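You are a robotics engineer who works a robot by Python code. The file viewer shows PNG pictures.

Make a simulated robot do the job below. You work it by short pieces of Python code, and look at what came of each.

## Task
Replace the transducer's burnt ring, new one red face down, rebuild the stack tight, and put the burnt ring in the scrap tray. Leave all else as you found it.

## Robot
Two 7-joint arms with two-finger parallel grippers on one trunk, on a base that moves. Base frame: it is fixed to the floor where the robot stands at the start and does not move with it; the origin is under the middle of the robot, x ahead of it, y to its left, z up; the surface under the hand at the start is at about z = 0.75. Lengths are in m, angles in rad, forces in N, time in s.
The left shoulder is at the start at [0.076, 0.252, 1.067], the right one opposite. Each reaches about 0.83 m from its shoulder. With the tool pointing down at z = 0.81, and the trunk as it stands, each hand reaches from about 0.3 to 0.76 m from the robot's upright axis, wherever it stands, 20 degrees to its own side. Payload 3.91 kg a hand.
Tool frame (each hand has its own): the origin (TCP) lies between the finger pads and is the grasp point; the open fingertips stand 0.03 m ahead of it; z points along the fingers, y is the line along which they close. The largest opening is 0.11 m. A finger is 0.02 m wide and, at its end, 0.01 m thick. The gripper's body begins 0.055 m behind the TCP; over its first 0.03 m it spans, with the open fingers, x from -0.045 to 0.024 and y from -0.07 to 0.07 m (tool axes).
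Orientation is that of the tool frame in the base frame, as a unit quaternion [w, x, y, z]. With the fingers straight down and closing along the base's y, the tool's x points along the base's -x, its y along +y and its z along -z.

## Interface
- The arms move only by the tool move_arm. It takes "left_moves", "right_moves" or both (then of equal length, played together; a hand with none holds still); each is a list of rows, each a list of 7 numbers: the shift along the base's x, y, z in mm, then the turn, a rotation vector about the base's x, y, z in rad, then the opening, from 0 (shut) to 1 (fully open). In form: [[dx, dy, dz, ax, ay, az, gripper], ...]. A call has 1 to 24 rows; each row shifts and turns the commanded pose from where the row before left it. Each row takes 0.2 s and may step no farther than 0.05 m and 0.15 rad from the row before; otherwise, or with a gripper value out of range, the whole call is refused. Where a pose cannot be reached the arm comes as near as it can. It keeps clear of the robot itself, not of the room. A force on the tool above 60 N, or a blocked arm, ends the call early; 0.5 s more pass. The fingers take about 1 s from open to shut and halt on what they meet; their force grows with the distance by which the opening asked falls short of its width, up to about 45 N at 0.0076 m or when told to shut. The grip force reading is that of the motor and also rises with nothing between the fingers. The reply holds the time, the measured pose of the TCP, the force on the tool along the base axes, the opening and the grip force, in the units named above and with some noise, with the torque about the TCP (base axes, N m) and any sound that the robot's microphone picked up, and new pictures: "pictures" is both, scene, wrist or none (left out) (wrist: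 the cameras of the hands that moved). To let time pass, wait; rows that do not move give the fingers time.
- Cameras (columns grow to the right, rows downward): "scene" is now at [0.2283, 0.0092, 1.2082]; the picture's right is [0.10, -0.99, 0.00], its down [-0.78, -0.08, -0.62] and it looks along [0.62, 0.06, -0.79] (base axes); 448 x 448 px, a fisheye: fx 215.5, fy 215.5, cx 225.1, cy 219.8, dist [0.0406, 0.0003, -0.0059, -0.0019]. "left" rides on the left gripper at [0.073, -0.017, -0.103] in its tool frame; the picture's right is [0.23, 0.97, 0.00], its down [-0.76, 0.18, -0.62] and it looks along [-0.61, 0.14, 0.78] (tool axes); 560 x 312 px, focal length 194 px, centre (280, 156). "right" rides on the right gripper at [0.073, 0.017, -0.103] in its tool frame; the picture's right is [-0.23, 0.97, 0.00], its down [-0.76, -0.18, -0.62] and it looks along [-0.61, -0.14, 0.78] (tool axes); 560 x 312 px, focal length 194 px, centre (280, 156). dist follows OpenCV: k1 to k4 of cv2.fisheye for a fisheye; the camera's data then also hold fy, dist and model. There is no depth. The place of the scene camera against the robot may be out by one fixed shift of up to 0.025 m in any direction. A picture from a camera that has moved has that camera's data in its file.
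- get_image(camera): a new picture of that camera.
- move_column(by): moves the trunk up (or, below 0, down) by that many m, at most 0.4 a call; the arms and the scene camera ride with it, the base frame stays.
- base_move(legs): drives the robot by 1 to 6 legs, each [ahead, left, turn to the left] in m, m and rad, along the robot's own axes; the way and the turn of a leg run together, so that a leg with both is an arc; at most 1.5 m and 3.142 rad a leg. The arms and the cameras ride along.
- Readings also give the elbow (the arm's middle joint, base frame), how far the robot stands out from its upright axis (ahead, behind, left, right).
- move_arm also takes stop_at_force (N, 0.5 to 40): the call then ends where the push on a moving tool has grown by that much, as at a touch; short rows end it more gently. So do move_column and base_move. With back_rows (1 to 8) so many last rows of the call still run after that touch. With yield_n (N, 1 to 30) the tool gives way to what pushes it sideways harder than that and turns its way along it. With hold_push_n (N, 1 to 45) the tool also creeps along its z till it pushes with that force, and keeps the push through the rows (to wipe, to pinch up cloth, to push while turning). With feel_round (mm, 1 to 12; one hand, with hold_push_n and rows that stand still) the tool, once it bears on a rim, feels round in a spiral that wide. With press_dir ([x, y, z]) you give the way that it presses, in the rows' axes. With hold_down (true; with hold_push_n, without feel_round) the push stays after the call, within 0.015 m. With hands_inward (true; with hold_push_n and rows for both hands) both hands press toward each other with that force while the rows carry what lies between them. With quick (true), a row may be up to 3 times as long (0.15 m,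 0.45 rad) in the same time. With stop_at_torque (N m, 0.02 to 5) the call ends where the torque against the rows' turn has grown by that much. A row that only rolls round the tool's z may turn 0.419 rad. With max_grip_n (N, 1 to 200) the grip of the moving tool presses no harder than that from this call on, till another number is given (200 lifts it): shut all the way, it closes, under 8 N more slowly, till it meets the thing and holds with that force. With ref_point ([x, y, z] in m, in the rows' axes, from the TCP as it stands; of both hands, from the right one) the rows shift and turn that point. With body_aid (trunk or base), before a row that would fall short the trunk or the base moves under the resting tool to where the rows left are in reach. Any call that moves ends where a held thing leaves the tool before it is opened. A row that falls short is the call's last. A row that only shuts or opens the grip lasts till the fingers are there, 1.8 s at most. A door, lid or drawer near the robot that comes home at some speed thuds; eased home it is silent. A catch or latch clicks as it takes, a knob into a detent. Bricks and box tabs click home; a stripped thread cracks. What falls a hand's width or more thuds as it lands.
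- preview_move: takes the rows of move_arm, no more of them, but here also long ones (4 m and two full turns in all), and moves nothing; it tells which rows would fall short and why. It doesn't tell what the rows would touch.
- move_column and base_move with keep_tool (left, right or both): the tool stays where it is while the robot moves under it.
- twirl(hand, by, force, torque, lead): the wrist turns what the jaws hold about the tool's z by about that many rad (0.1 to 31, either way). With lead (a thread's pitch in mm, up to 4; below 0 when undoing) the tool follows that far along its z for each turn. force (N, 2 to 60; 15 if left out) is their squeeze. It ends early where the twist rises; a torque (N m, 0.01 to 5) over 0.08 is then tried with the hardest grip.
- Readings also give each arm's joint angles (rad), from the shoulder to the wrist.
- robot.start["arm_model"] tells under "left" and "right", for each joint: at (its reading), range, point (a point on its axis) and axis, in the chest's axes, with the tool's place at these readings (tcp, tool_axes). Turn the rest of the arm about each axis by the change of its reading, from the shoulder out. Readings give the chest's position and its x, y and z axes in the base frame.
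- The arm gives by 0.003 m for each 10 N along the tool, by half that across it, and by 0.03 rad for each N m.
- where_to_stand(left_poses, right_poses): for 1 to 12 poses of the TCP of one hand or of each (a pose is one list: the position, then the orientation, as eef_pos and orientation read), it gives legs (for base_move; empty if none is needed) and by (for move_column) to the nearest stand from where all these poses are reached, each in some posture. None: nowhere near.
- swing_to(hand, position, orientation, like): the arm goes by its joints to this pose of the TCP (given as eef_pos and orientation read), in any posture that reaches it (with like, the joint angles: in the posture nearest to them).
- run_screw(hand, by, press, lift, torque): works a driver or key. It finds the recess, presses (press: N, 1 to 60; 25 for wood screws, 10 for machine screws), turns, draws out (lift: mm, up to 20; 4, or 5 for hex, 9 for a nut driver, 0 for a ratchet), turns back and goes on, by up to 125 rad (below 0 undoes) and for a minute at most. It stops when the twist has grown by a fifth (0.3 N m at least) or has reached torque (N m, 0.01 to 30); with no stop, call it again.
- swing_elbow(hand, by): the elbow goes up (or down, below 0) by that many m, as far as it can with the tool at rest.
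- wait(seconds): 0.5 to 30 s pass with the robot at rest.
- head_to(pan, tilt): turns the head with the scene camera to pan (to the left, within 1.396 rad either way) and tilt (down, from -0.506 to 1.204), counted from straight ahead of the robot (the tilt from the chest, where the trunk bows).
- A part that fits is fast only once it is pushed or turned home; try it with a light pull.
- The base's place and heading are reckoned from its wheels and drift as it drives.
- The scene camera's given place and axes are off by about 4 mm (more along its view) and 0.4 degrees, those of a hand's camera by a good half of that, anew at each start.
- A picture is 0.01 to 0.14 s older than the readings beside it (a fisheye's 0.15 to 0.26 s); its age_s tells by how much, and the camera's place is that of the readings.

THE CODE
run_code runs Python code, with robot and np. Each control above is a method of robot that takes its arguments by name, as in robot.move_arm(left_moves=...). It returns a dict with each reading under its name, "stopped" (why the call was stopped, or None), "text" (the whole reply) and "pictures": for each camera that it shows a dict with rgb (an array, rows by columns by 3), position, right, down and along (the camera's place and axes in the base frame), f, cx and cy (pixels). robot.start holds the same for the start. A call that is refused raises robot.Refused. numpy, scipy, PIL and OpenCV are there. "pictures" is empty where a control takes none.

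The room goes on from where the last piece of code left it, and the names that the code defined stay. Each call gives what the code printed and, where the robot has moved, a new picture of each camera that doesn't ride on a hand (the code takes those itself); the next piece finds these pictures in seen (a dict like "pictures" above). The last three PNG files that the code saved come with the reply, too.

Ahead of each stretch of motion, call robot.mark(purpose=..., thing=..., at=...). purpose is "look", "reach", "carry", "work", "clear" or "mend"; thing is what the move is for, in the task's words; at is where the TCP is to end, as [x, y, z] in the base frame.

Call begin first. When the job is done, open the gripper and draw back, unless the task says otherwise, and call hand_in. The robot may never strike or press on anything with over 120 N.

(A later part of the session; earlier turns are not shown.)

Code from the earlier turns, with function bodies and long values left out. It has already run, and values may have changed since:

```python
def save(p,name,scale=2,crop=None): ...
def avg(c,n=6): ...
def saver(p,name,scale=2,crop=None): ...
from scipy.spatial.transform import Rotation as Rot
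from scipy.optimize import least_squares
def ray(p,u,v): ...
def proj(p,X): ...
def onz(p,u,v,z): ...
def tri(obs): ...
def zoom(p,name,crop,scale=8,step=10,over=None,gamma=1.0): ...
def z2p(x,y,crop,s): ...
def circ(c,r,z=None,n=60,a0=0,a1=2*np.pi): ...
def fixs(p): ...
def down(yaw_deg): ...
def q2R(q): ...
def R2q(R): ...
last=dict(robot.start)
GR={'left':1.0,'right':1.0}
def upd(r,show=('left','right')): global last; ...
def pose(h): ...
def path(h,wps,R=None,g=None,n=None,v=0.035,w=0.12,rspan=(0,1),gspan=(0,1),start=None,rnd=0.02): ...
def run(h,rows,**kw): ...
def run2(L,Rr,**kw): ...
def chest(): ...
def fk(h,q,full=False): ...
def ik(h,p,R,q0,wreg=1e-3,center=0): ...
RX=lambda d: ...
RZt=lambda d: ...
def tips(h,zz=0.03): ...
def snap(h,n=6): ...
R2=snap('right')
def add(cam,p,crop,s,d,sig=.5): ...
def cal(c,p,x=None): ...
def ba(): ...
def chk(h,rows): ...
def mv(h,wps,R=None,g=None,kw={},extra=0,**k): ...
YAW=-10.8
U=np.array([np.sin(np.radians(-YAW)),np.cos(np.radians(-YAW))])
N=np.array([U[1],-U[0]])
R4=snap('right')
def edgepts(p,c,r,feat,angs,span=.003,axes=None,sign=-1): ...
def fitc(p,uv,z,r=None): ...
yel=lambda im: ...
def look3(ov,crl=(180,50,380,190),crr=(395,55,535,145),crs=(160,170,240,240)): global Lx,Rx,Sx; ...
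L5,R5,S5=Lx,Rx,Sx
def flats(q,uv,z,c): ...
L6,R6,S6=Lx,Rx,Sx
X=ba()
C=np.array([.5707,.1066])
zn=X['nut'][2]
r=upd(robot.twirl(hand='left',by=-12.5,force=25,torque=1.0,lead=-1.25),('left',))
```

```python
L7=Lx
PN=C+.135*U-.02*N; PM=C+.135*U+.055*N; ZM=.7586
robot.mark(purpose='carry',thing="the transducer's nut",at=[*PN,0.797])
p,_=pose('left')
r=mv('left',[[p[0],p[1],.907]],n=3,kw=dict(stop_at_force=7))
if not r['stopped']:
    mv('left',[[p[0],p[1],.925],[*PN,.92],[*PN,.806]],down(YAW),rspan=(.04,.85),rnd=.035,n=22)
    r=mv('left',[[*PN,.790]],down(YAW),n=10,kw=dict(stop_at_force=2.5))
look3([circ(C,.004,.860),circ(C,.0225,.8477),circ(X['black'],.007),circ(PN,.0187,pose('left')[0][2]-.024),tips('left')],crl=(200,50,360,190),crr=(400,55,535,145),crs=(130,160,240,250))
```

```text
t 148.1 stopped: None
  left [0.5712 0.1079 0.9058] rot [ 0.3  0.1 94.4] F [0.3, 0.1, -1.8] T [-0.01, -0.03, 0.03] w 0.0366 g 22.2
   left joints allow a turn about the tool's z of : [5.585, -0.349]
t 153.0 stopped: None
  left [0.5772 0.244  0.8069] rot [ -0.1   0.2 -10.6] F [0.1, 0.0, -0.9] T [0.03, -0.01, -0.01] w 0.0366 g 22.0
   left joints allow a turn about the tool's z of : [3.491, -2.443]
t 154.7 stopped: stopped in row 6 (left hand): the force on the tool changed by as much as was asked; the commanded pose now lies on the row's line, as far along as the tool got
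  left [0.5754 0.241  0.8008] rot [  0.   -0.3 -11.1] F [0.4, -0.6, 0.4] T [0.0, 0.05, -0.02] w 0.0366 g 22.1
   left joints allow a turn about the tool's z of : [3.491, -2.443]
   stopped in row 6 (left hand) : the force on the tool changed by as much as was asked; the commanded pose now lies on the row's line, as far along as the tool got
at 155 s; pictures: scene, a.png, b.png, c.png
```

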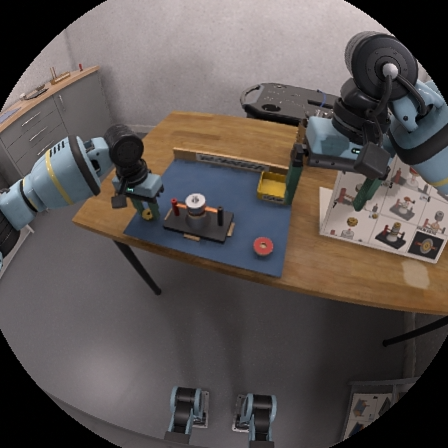

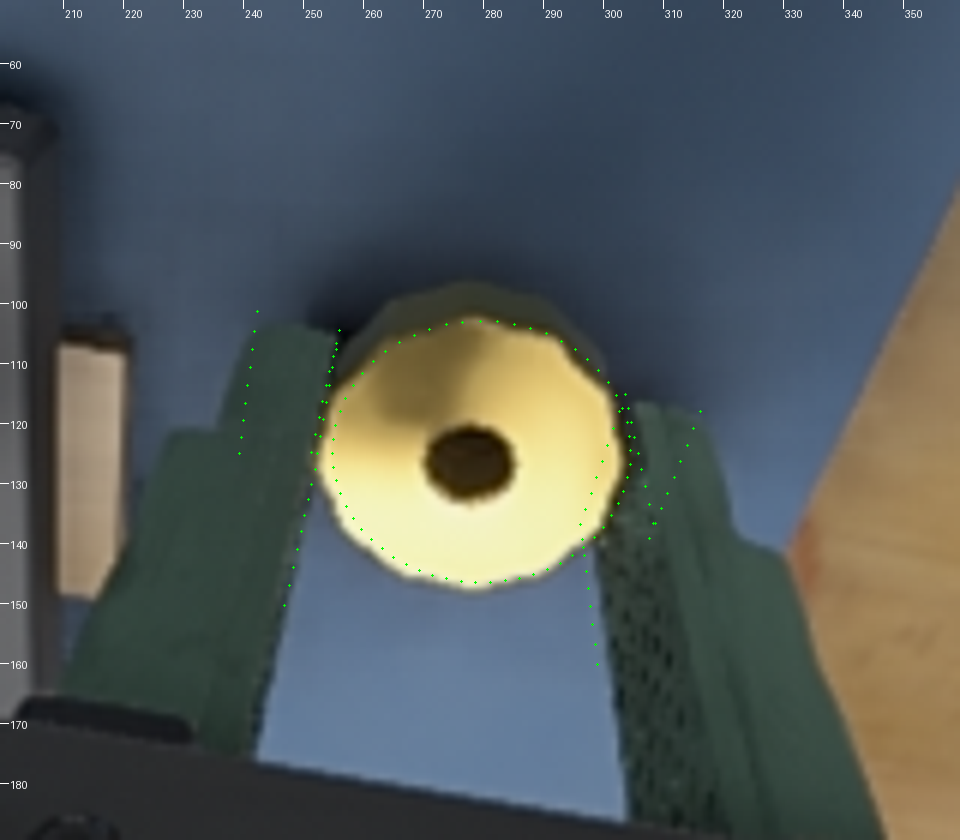

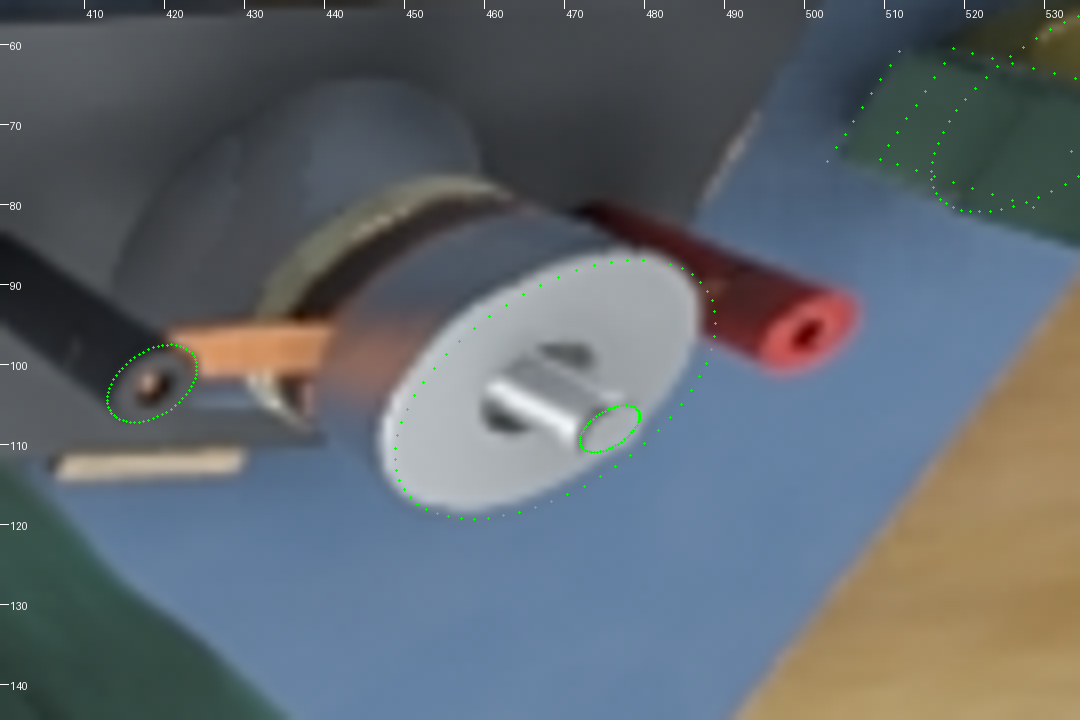

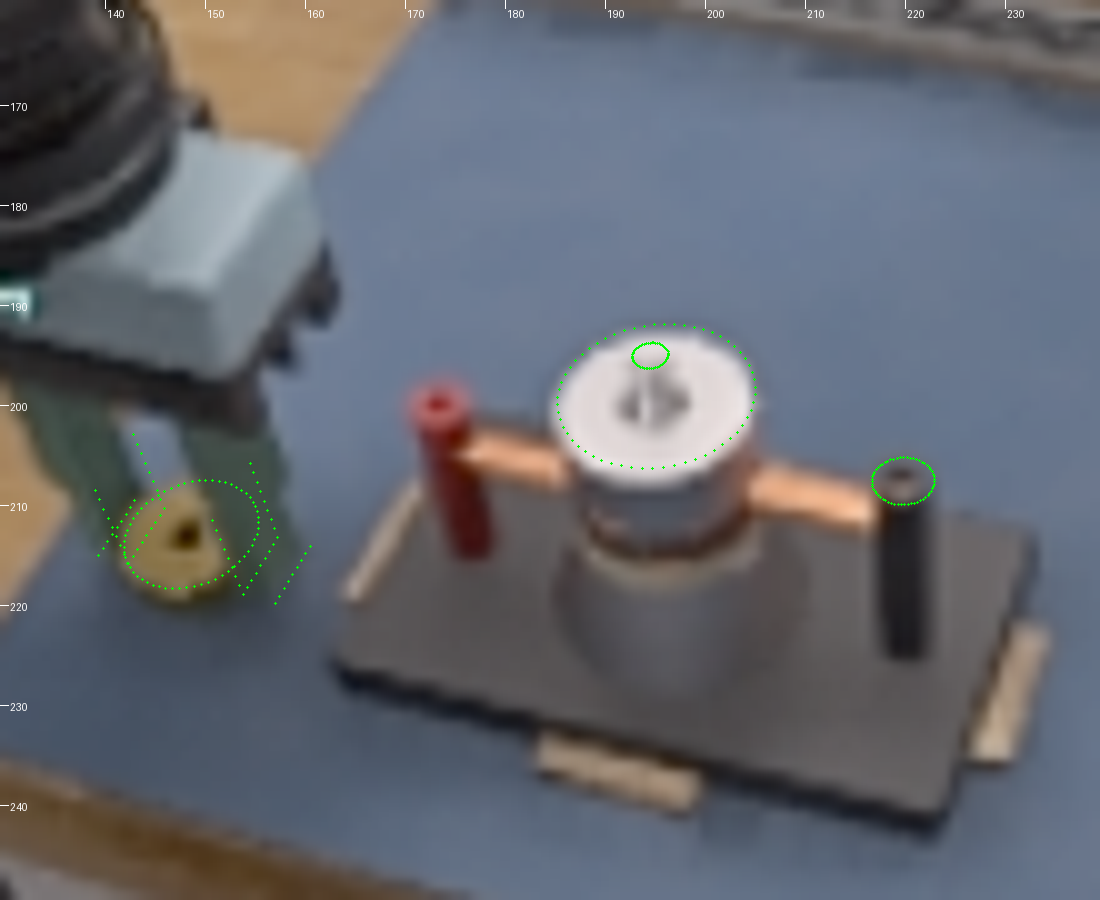

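```python
NUTPOSE=pose('left');L8=Lx
CMD={h:pose(h) for h in ('left','right')}
def track(h,rows,r):
    if r['stopped'] or any('out of reach' in k for k in r): CMD[h]=pose(h);return
    p,R=CMD[h]
    for x in rows: p=p+np.array(x[:3])/1000;R=Rot.from_rotvec(x[3:6])*R
    pm,Rm=pose(h); k=.4 if np.linalg.norm(pm-p)<.003 else 1.
    CMD[h]=(p+k*(pm-p),Rot.from_rotvec(k*(Rm*R.inv()).as_rotvec())*R)
def run(h,rows,**kw):
    r=robot.move_arm(**{h+'_moves':rows},**kw); GR[h]=rows[-1][6]; upd(r,(h,)); track(h,rows,r); return r
def run2(L,Rr,**kw):
    pv=robot.preview_move(left_moves=L,right_moves=Rr)
    if 'fall short:' in pv['text']: raise RuntimeError(pv['text'])
    r=robot.move_arm(left_moves=L,right_moves=Rr,**kw); GR['left']=L[-1][6];GR['right']=Rr[-1][6]; upd(r); track('left',L,r);track('right',Rr,r);return r
def mv(h,wps,R=None,g=None,kw={},extra=0,**k):
    rows=path(h,wps,R,g,start=CMD[h],**k); rows+= [[0,0,0,0,0,0,rows[-1][6]]]*extra
    return run(h,chk(h,rows),**kw)
def grip(h,g,f=None):
    return run(h,[[0,0,0,0,0,0,float(g)]],**({} if f is None else dict(max_grip_n=f)))
robot.mark(purpose='clear',thing="the transducer's nut",at=[*PN,0.85])
grip('left',.47)
robot.mark(purpose='reach',thing="the stack's steel mass",at=[*C,0.861])
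p=CMD['left'][0]
mv('left',[[p[0],p[1],.915],[*C,.915],[*C,.861]],down(YAW),.54,rnd=.028,gspan=(.1,.5),n=14)
look3([circ(C,.004,.860),circ(C,.0225,.8457),circ(X['black'],.007),tips('left')],crl=(180,50,370,200),crr=(400,55,535,145),crs=(130,160,240,250))
```

```text
t 155.2 stopped: None
  left [0.5754 0.2409 0.8008] rot [  0.   -0.3 -11.1] F [-1.0, 0.1, -0.6] T [0.0, -0.01, 0.0] w 0.0514 g 0.1
   left_mean force : [0.09, -0.19, 0.46]
   right_mean force : [0.13, -0.13, -0.13]
   left joints allow a turn about the tool's z of : [3.491, -2.443]
t 158.4 stopped: None
  left [0.5703 0.1074 0.8613] rot [  0.    0.2 -10.4] F [0.2, 0.1, -0.3] T [-0.01, -0.02, 0.0] w 0.0605 g 0.1
   left joints allow a turn about the tool's z of : [3.84, -2.269]
at 158 s; pictures: scene, a.png, b.png, c.png
```

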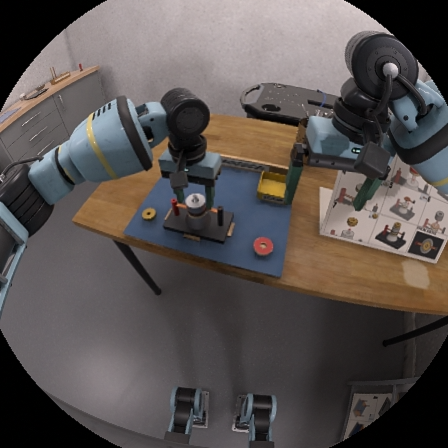

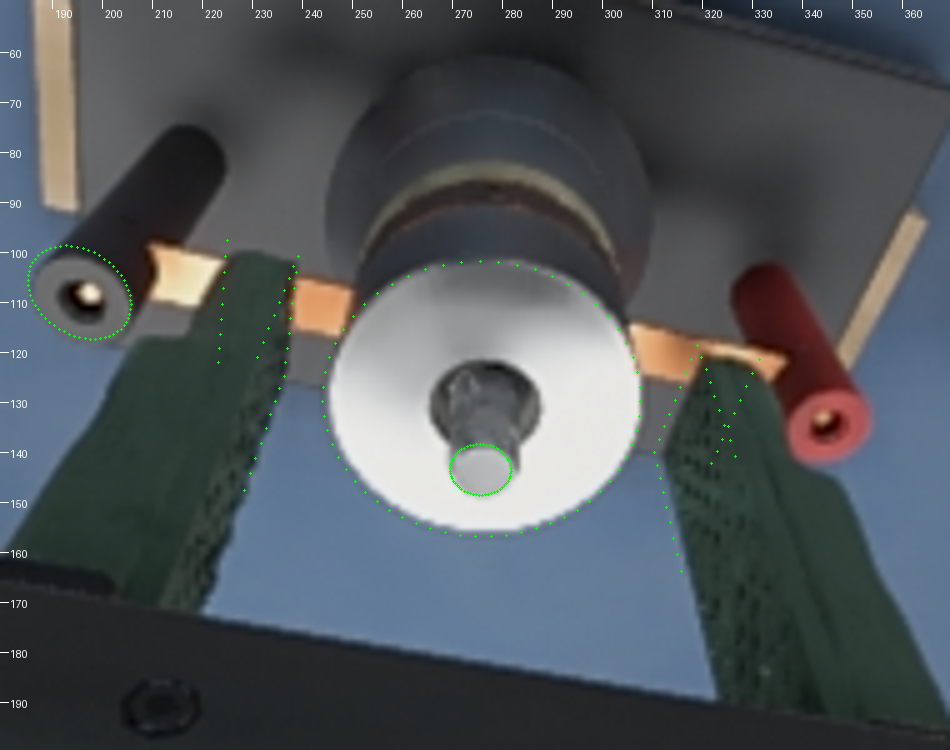

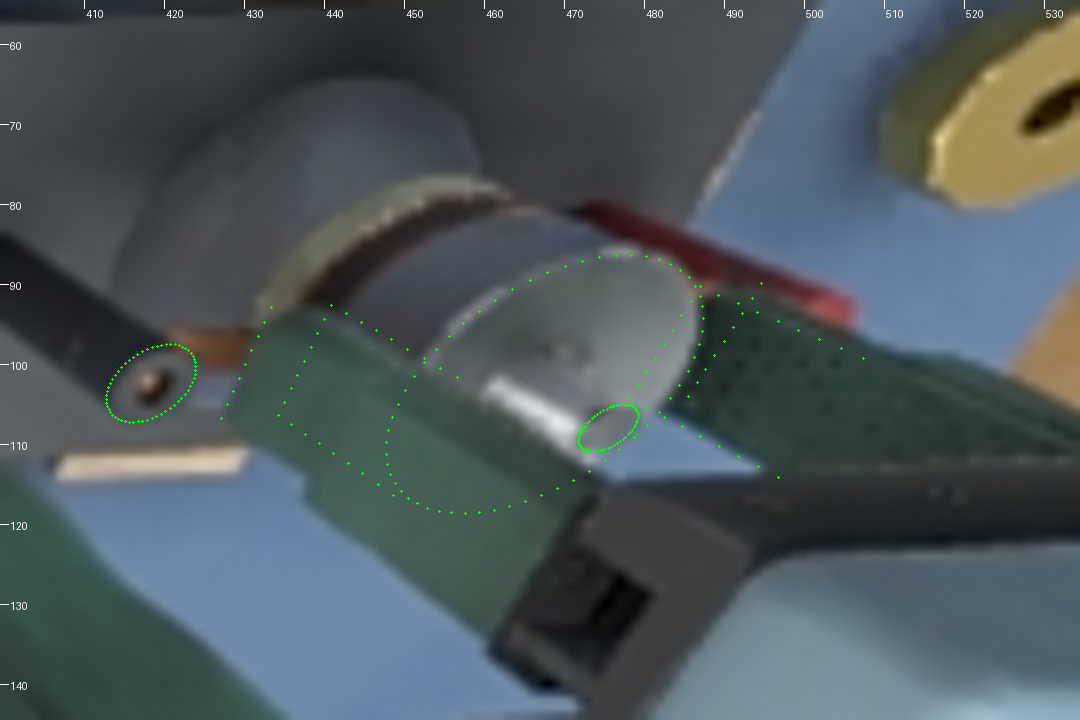

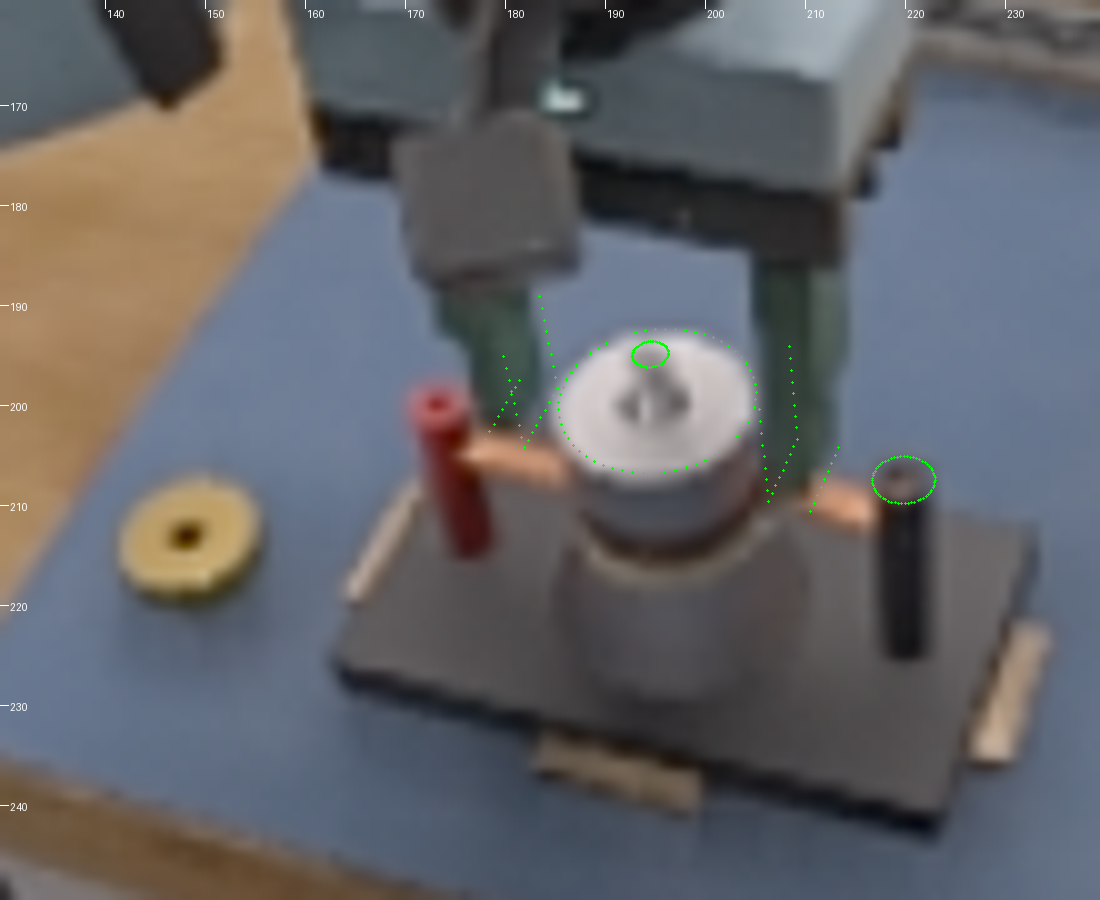

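```python
L9=Lx
grip('left',0,25)
MASSPICK=pose('left');L9g=snap('left')
robot.mark(purpose='carry',thing="the stack's steel mass",at=[*PM,0.799])
r=mv('left',[[*C,.908]],down(YAW),n=8,kw=dict(stop_at_force=9))
if not r['stopped']:
    mv('left',[[*C,.92],[*PM,.915],[*PM,.805]],down(YAW),rnd=.04,n=14)
    r=mv('left',[[*PM,.792]],down(YAW),n=8,kw=dict(stop_at_force=3.5))
look3([circ(C,.004,.860),circ(C,.022,.8225),circ(X['black'],.007),tips('left')],crl=(100,0,400,200),crr=(400,55,535,145),crs=(130,160,240,250))
```

```text
t 159.5 stopped: None
  left [0.5701 0.1071 0.861 ] rot [  0.    0.2 -10.4] F [0.2, 0.7, -0.1] T [-0.01, -0.04, -0.01] w 0.0434 g 22.4
   left_mean force : [-0.05, -0.14, -0.01]
   right_mean force : [0.19, 0.42, -0.24]
   left joints allow a turn about the tool's z of : [3.84, -2.269]
t 161.8 stopped: None
  left [0.572  0.1079 0.9074] rot [  0.1   0.1 -10.9] F [-0.9, -0.2, -1.7] T [0.0, -0.01, -0.01] w 0.0434 g 22.0
   left joints allow a turn about the tool's z of : [3.84, -2.094]
t 165.0 stopped: None
  left [0.6515 0.2292 0.8053] rot [  0.2   0.1 -10.9] F [-0.8, 0.0, -1.1] T [-0.04, -0.02, 0.0] w 0.0434 g 23.0
   left joints allow a turn about the tool's z of : [3.316, -2.618]
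t 166.9 stopped: stopped in row 7 (left hand): the force on the tool changed by as much as was asked; the commanded pose now lies on the row's line, as far along as the tool got
  left [0.65   0.2282 0.7978] rot [  0.2   0.1 -10.9] F [0.5, 0.0, -3.6] T [0.0, 0.0, -0.04] w 0.0434 g 22.7
   left joints allow a turn about the tool's z of : [3.316, -2.618]
   stopped in row 7 (left hand) : the force on the tool changed by as much as was asked; the commanded pose now lies on the row's line, as far along as the tool got
at 167 s; pictures: scene, a.png, b.png, c.png
```

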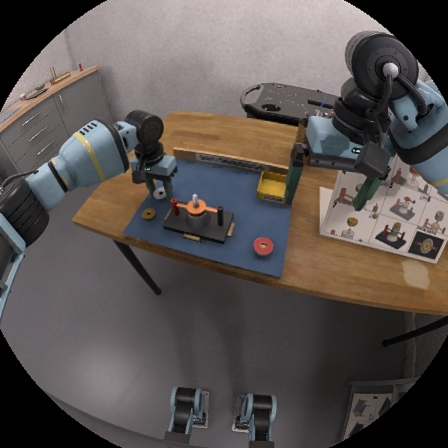

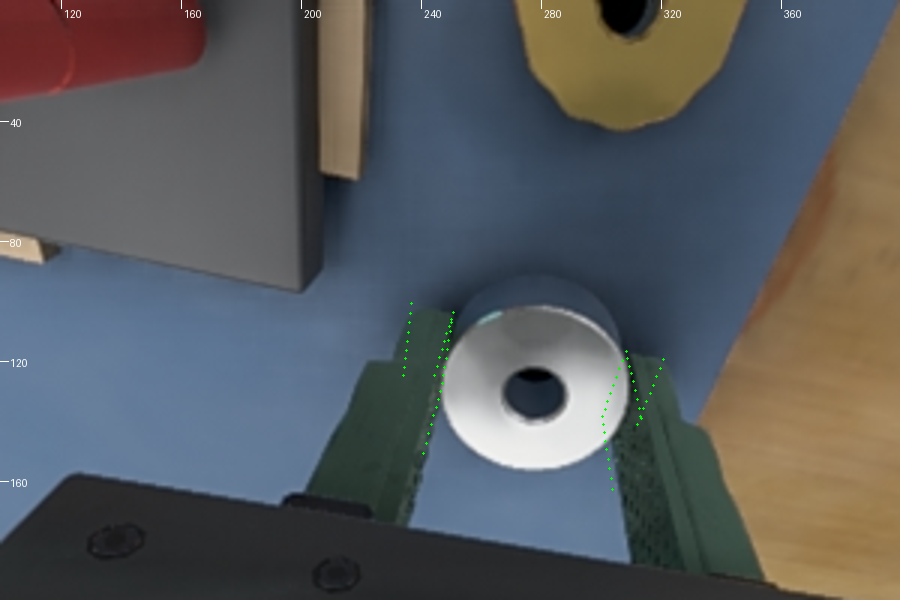

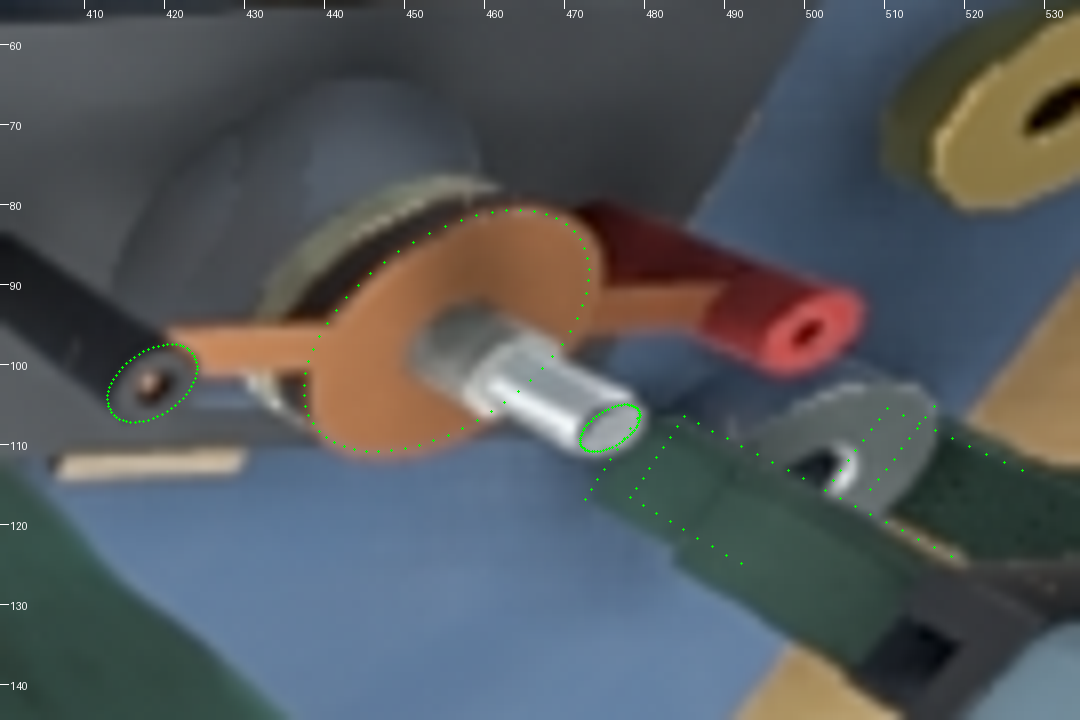

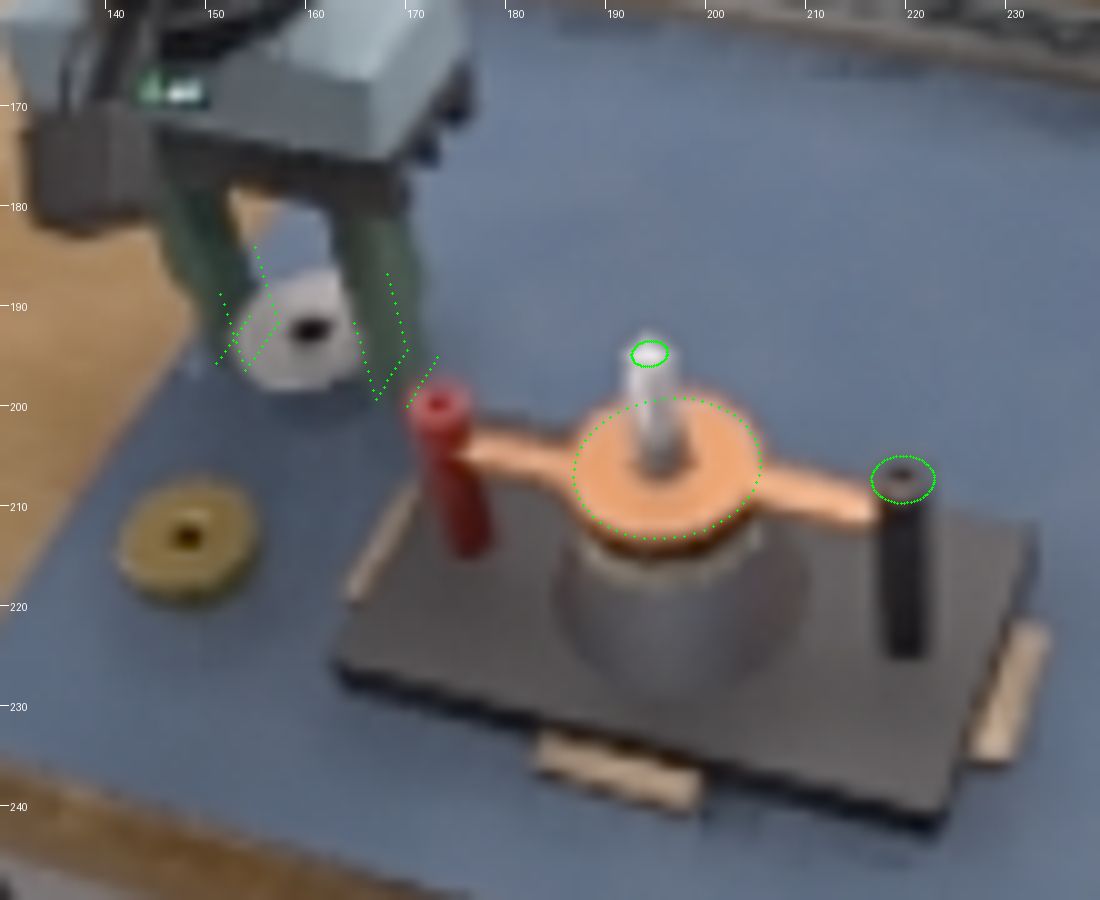

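```python
MASSPOSE=pose('left');L10,R10=Lx,Rx
B=X['black'][:2].copy()
robot.mark(purpose='clear',thing="the stack's steel mass",at=[*PM,0.85])
grip('left',.53)
robot.mark(purpose='reach',thing="the black electrode",at=[*B,0.8565])
p=CMD['left'][0]
mv('left',[[p[0],p[1],.915],[*B,.915],[*B,.857]],down(YAW),.25,rnd=.028,gspan=(.2,.7),n=15)
look3([circ(C,.004,.860),circ(C,.022,.8235),circ(C,.006,.835),circ(X['black'],.007),tips('left')],crl=(230,50,400,200),crr=(380,55,515,145),crs=(150,160,250,250))
```

```text
t 167.4 stopped: None
  left [0.6502 0.2283 0.798 ] rot [  0.1   0.1 -10.9] F [-0.4, -0.2, 0.4] T [0.03, 0.06, 0.0] w 0.0585 g 0.0
   left_mean force : [0.05, -0.1, -0.64]
   right_mean force : [-0.04, 0.41, 0.21]
   left joints allow a turn about the tool's z of : [3.316, -2.618]
t 170.9 stopped: None
  left [0.5606 0.0507 0.857 ] rot [  0.   -0.1 -11. ] F [0.8, 0.3, -0.2] T [0.01, -0.02, 0.0] w 0.0271 g 0.1
   left joints allow a turn about the tool's z of : [3.84, -2.094]
at 171 s; pictures: scene, a.png, b.png, c.png
```

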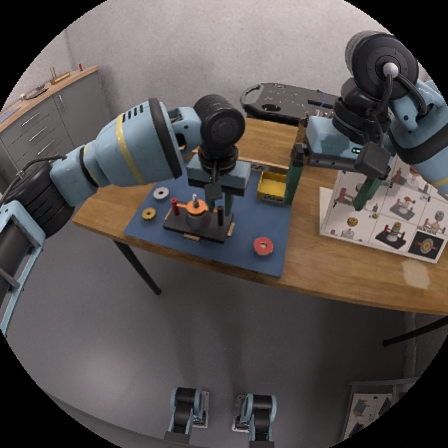

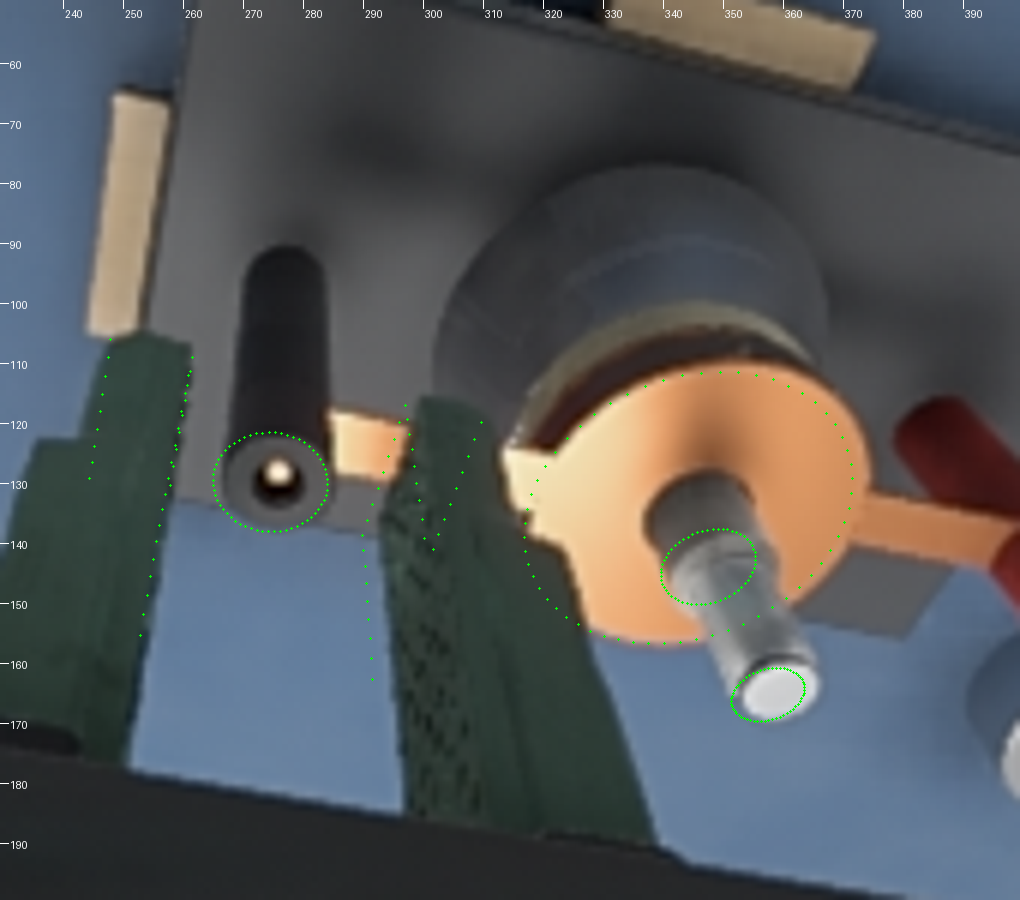

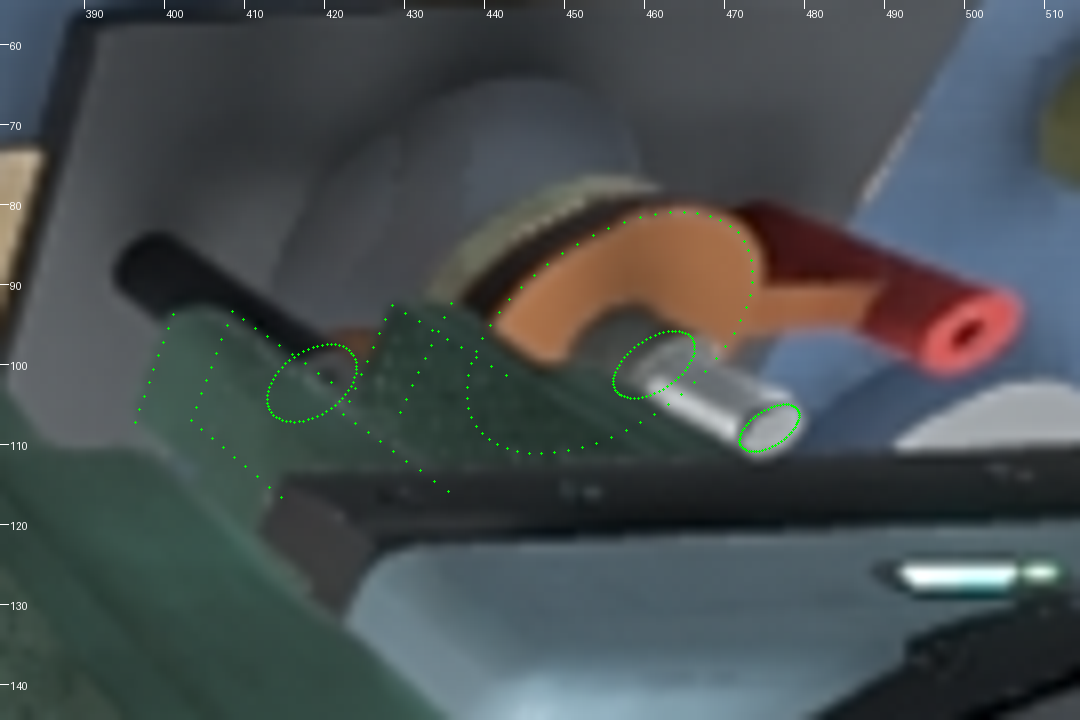

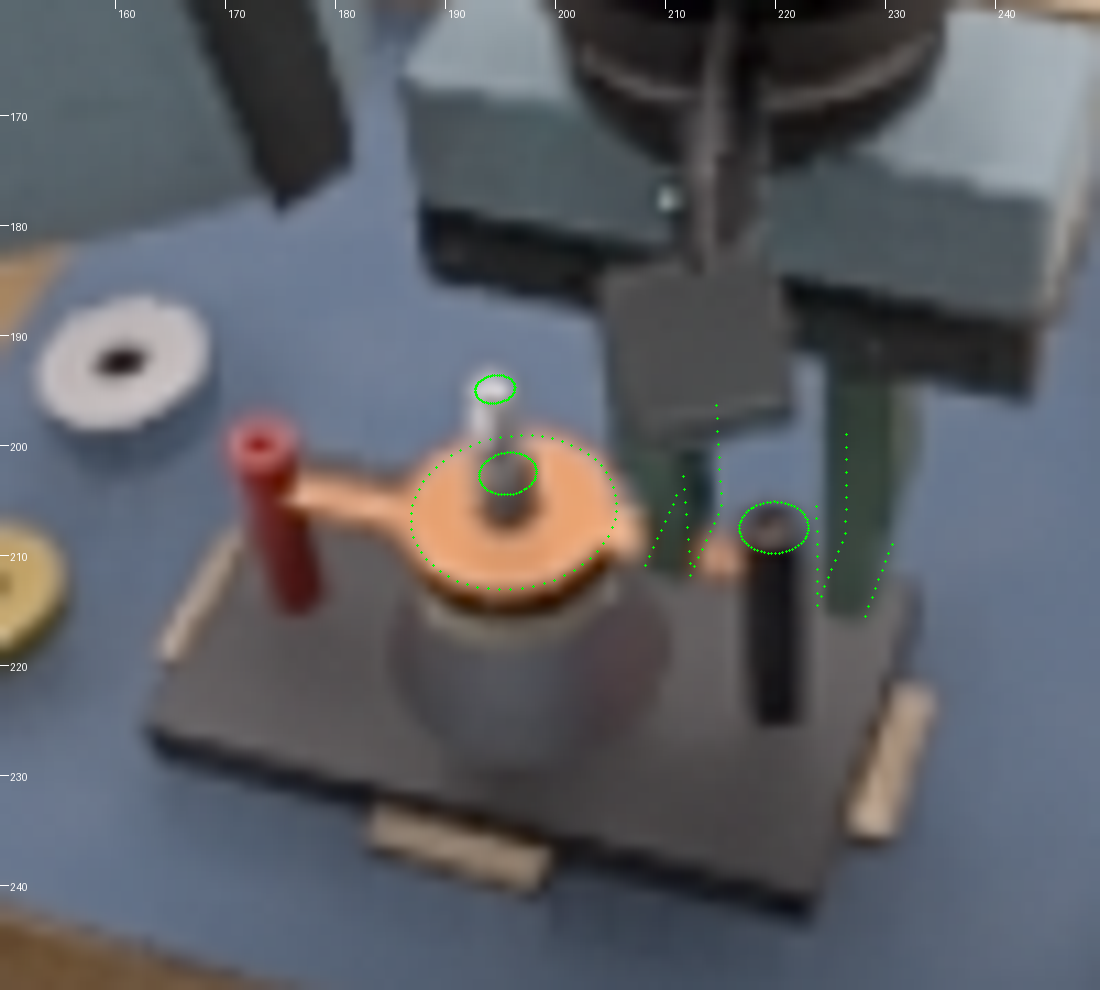

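```python
L11=Lx
grip('left',0,25)
ELPICK=pose('left');L11g=snap('left')
PE=C+.098*N-.02*U
robot.mark(purpose='carry',thing="the black electrode",at=[*PE,0.796])
r=run('left',[[0,0,d,0,0,0,0.] for d in (1.5,2.5,3,4,5,5,5,5,5,5,4,3)],stop_at_force=7)
look3([circ(C,.004,.860),circ(X['black'],.007),tips('left')],crl=(230,50,400,200),crr=(380,55,515,145),crs=(150,160,250,250))
```

```text
t 172.0 stopped: None
  left [0.5598 0.0491 0.8557] rot [  0.   -0.1 -11. ] F [-0.1, -2.3, -0.8] T [0.0, -0.03, 0.04] w 0.0121 g 23.5
   left_mean force : [-0.14, -0.59, 0.1]
   right_mean force : [0.0, -0.06, -0.1]
   left joints allow a turn about the tool's z of : [3.84, -2.094]
t 174.8 stopped: None
  left [0.5597 0.0499 0.9033] rot [ -0.1  -0.1 -11. ] F [0.9, -0.1, -0.3] T [-0.01, 0.03, 0.01] w 0.0119 g 23.5
   left joints allow a turn about the tool's z of : [3.84, -2.094]
at 175 s; pictures: scene, a.png, b.png, c.png
```

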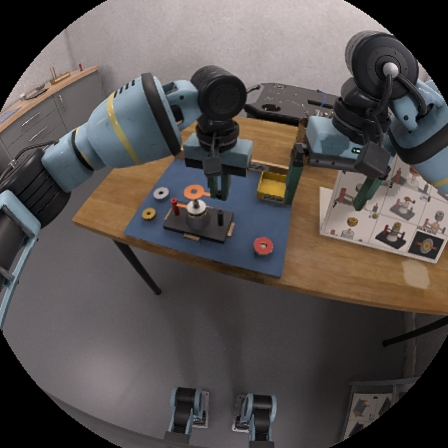

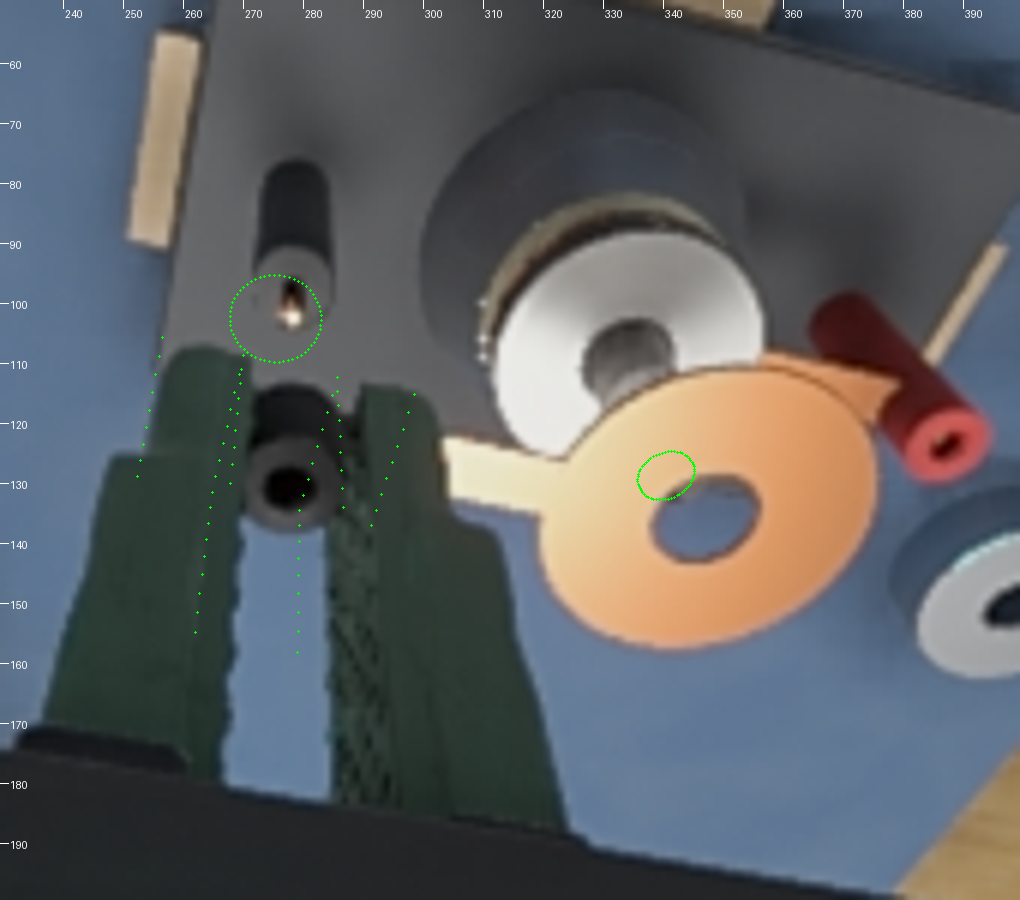

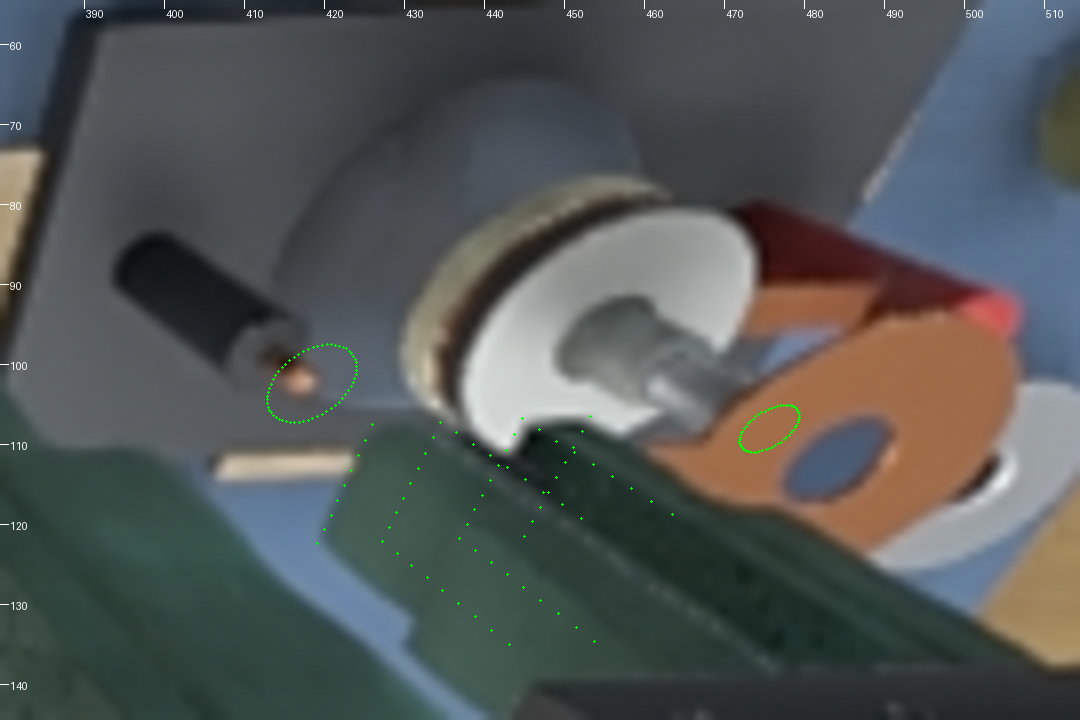

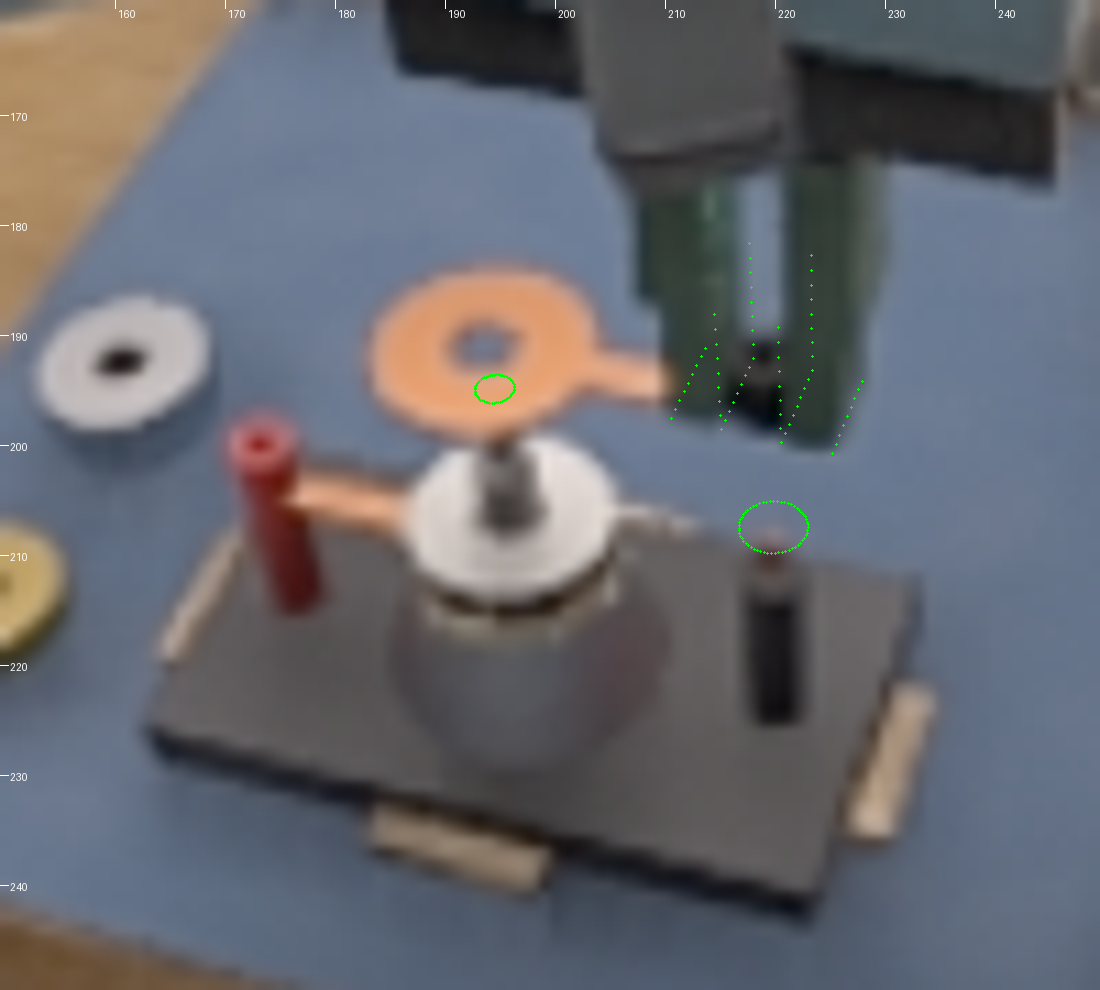

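```python
L12,R12,S12=Lx,Rx,Sx
PE=C+.098*N-.012*U
robot.mark(purpose='carry',thing="the black electrode",at=[*PE,0.795])
mv('left',[[*PE,.905],[*PE,.802]],down(YAW),rnd=.045,n=12)
r=mv('left',[[*PE,.788]],down(YAW),n=12,kw=dict(stop_at_force=2.5))
look3([circ(C,.004,.860),circ(C,.022,.8225),circ(C,.022,.816),tips('left')],crl=(200,0,440,200),crr=(380,55,515,145),crs=(150,150,260,250))
```

```text
t 177.6 stopped: None
  left [0.6653 0.0772 0.8025] rot [ -0.2   0.1 -10.4] F [-0.4, -0.9, -0.8] T [0.02, -0.01, -0.01] w 0.0119 g 23.0
   left joints allow a turn about the tool's z of : [3.491, -2.443]
t 180.1 stopped: stopped in row 10 (left hand): the force on the tool changed by as much as was asked; the commanded pose now lies on the row's line, as far along as the tool got
  left [0.6659 0.0764 0.794 ] rot [ -0.1   0.  -10.4] F [0.5, 0.3, 0.5] T [0.02, 0.0, 0.0] w 0.0119 g 23.8
   left joints allow a turn about the tool's z of : [3.491, -2.618]
   stopped in row 10 (left hand) : the force on the tool changed by as much as was asked; the commanded pose now lies on the row's line, as far along as the tool got
at 180 s; pictures: scene, a.png, b.png, c.png
```

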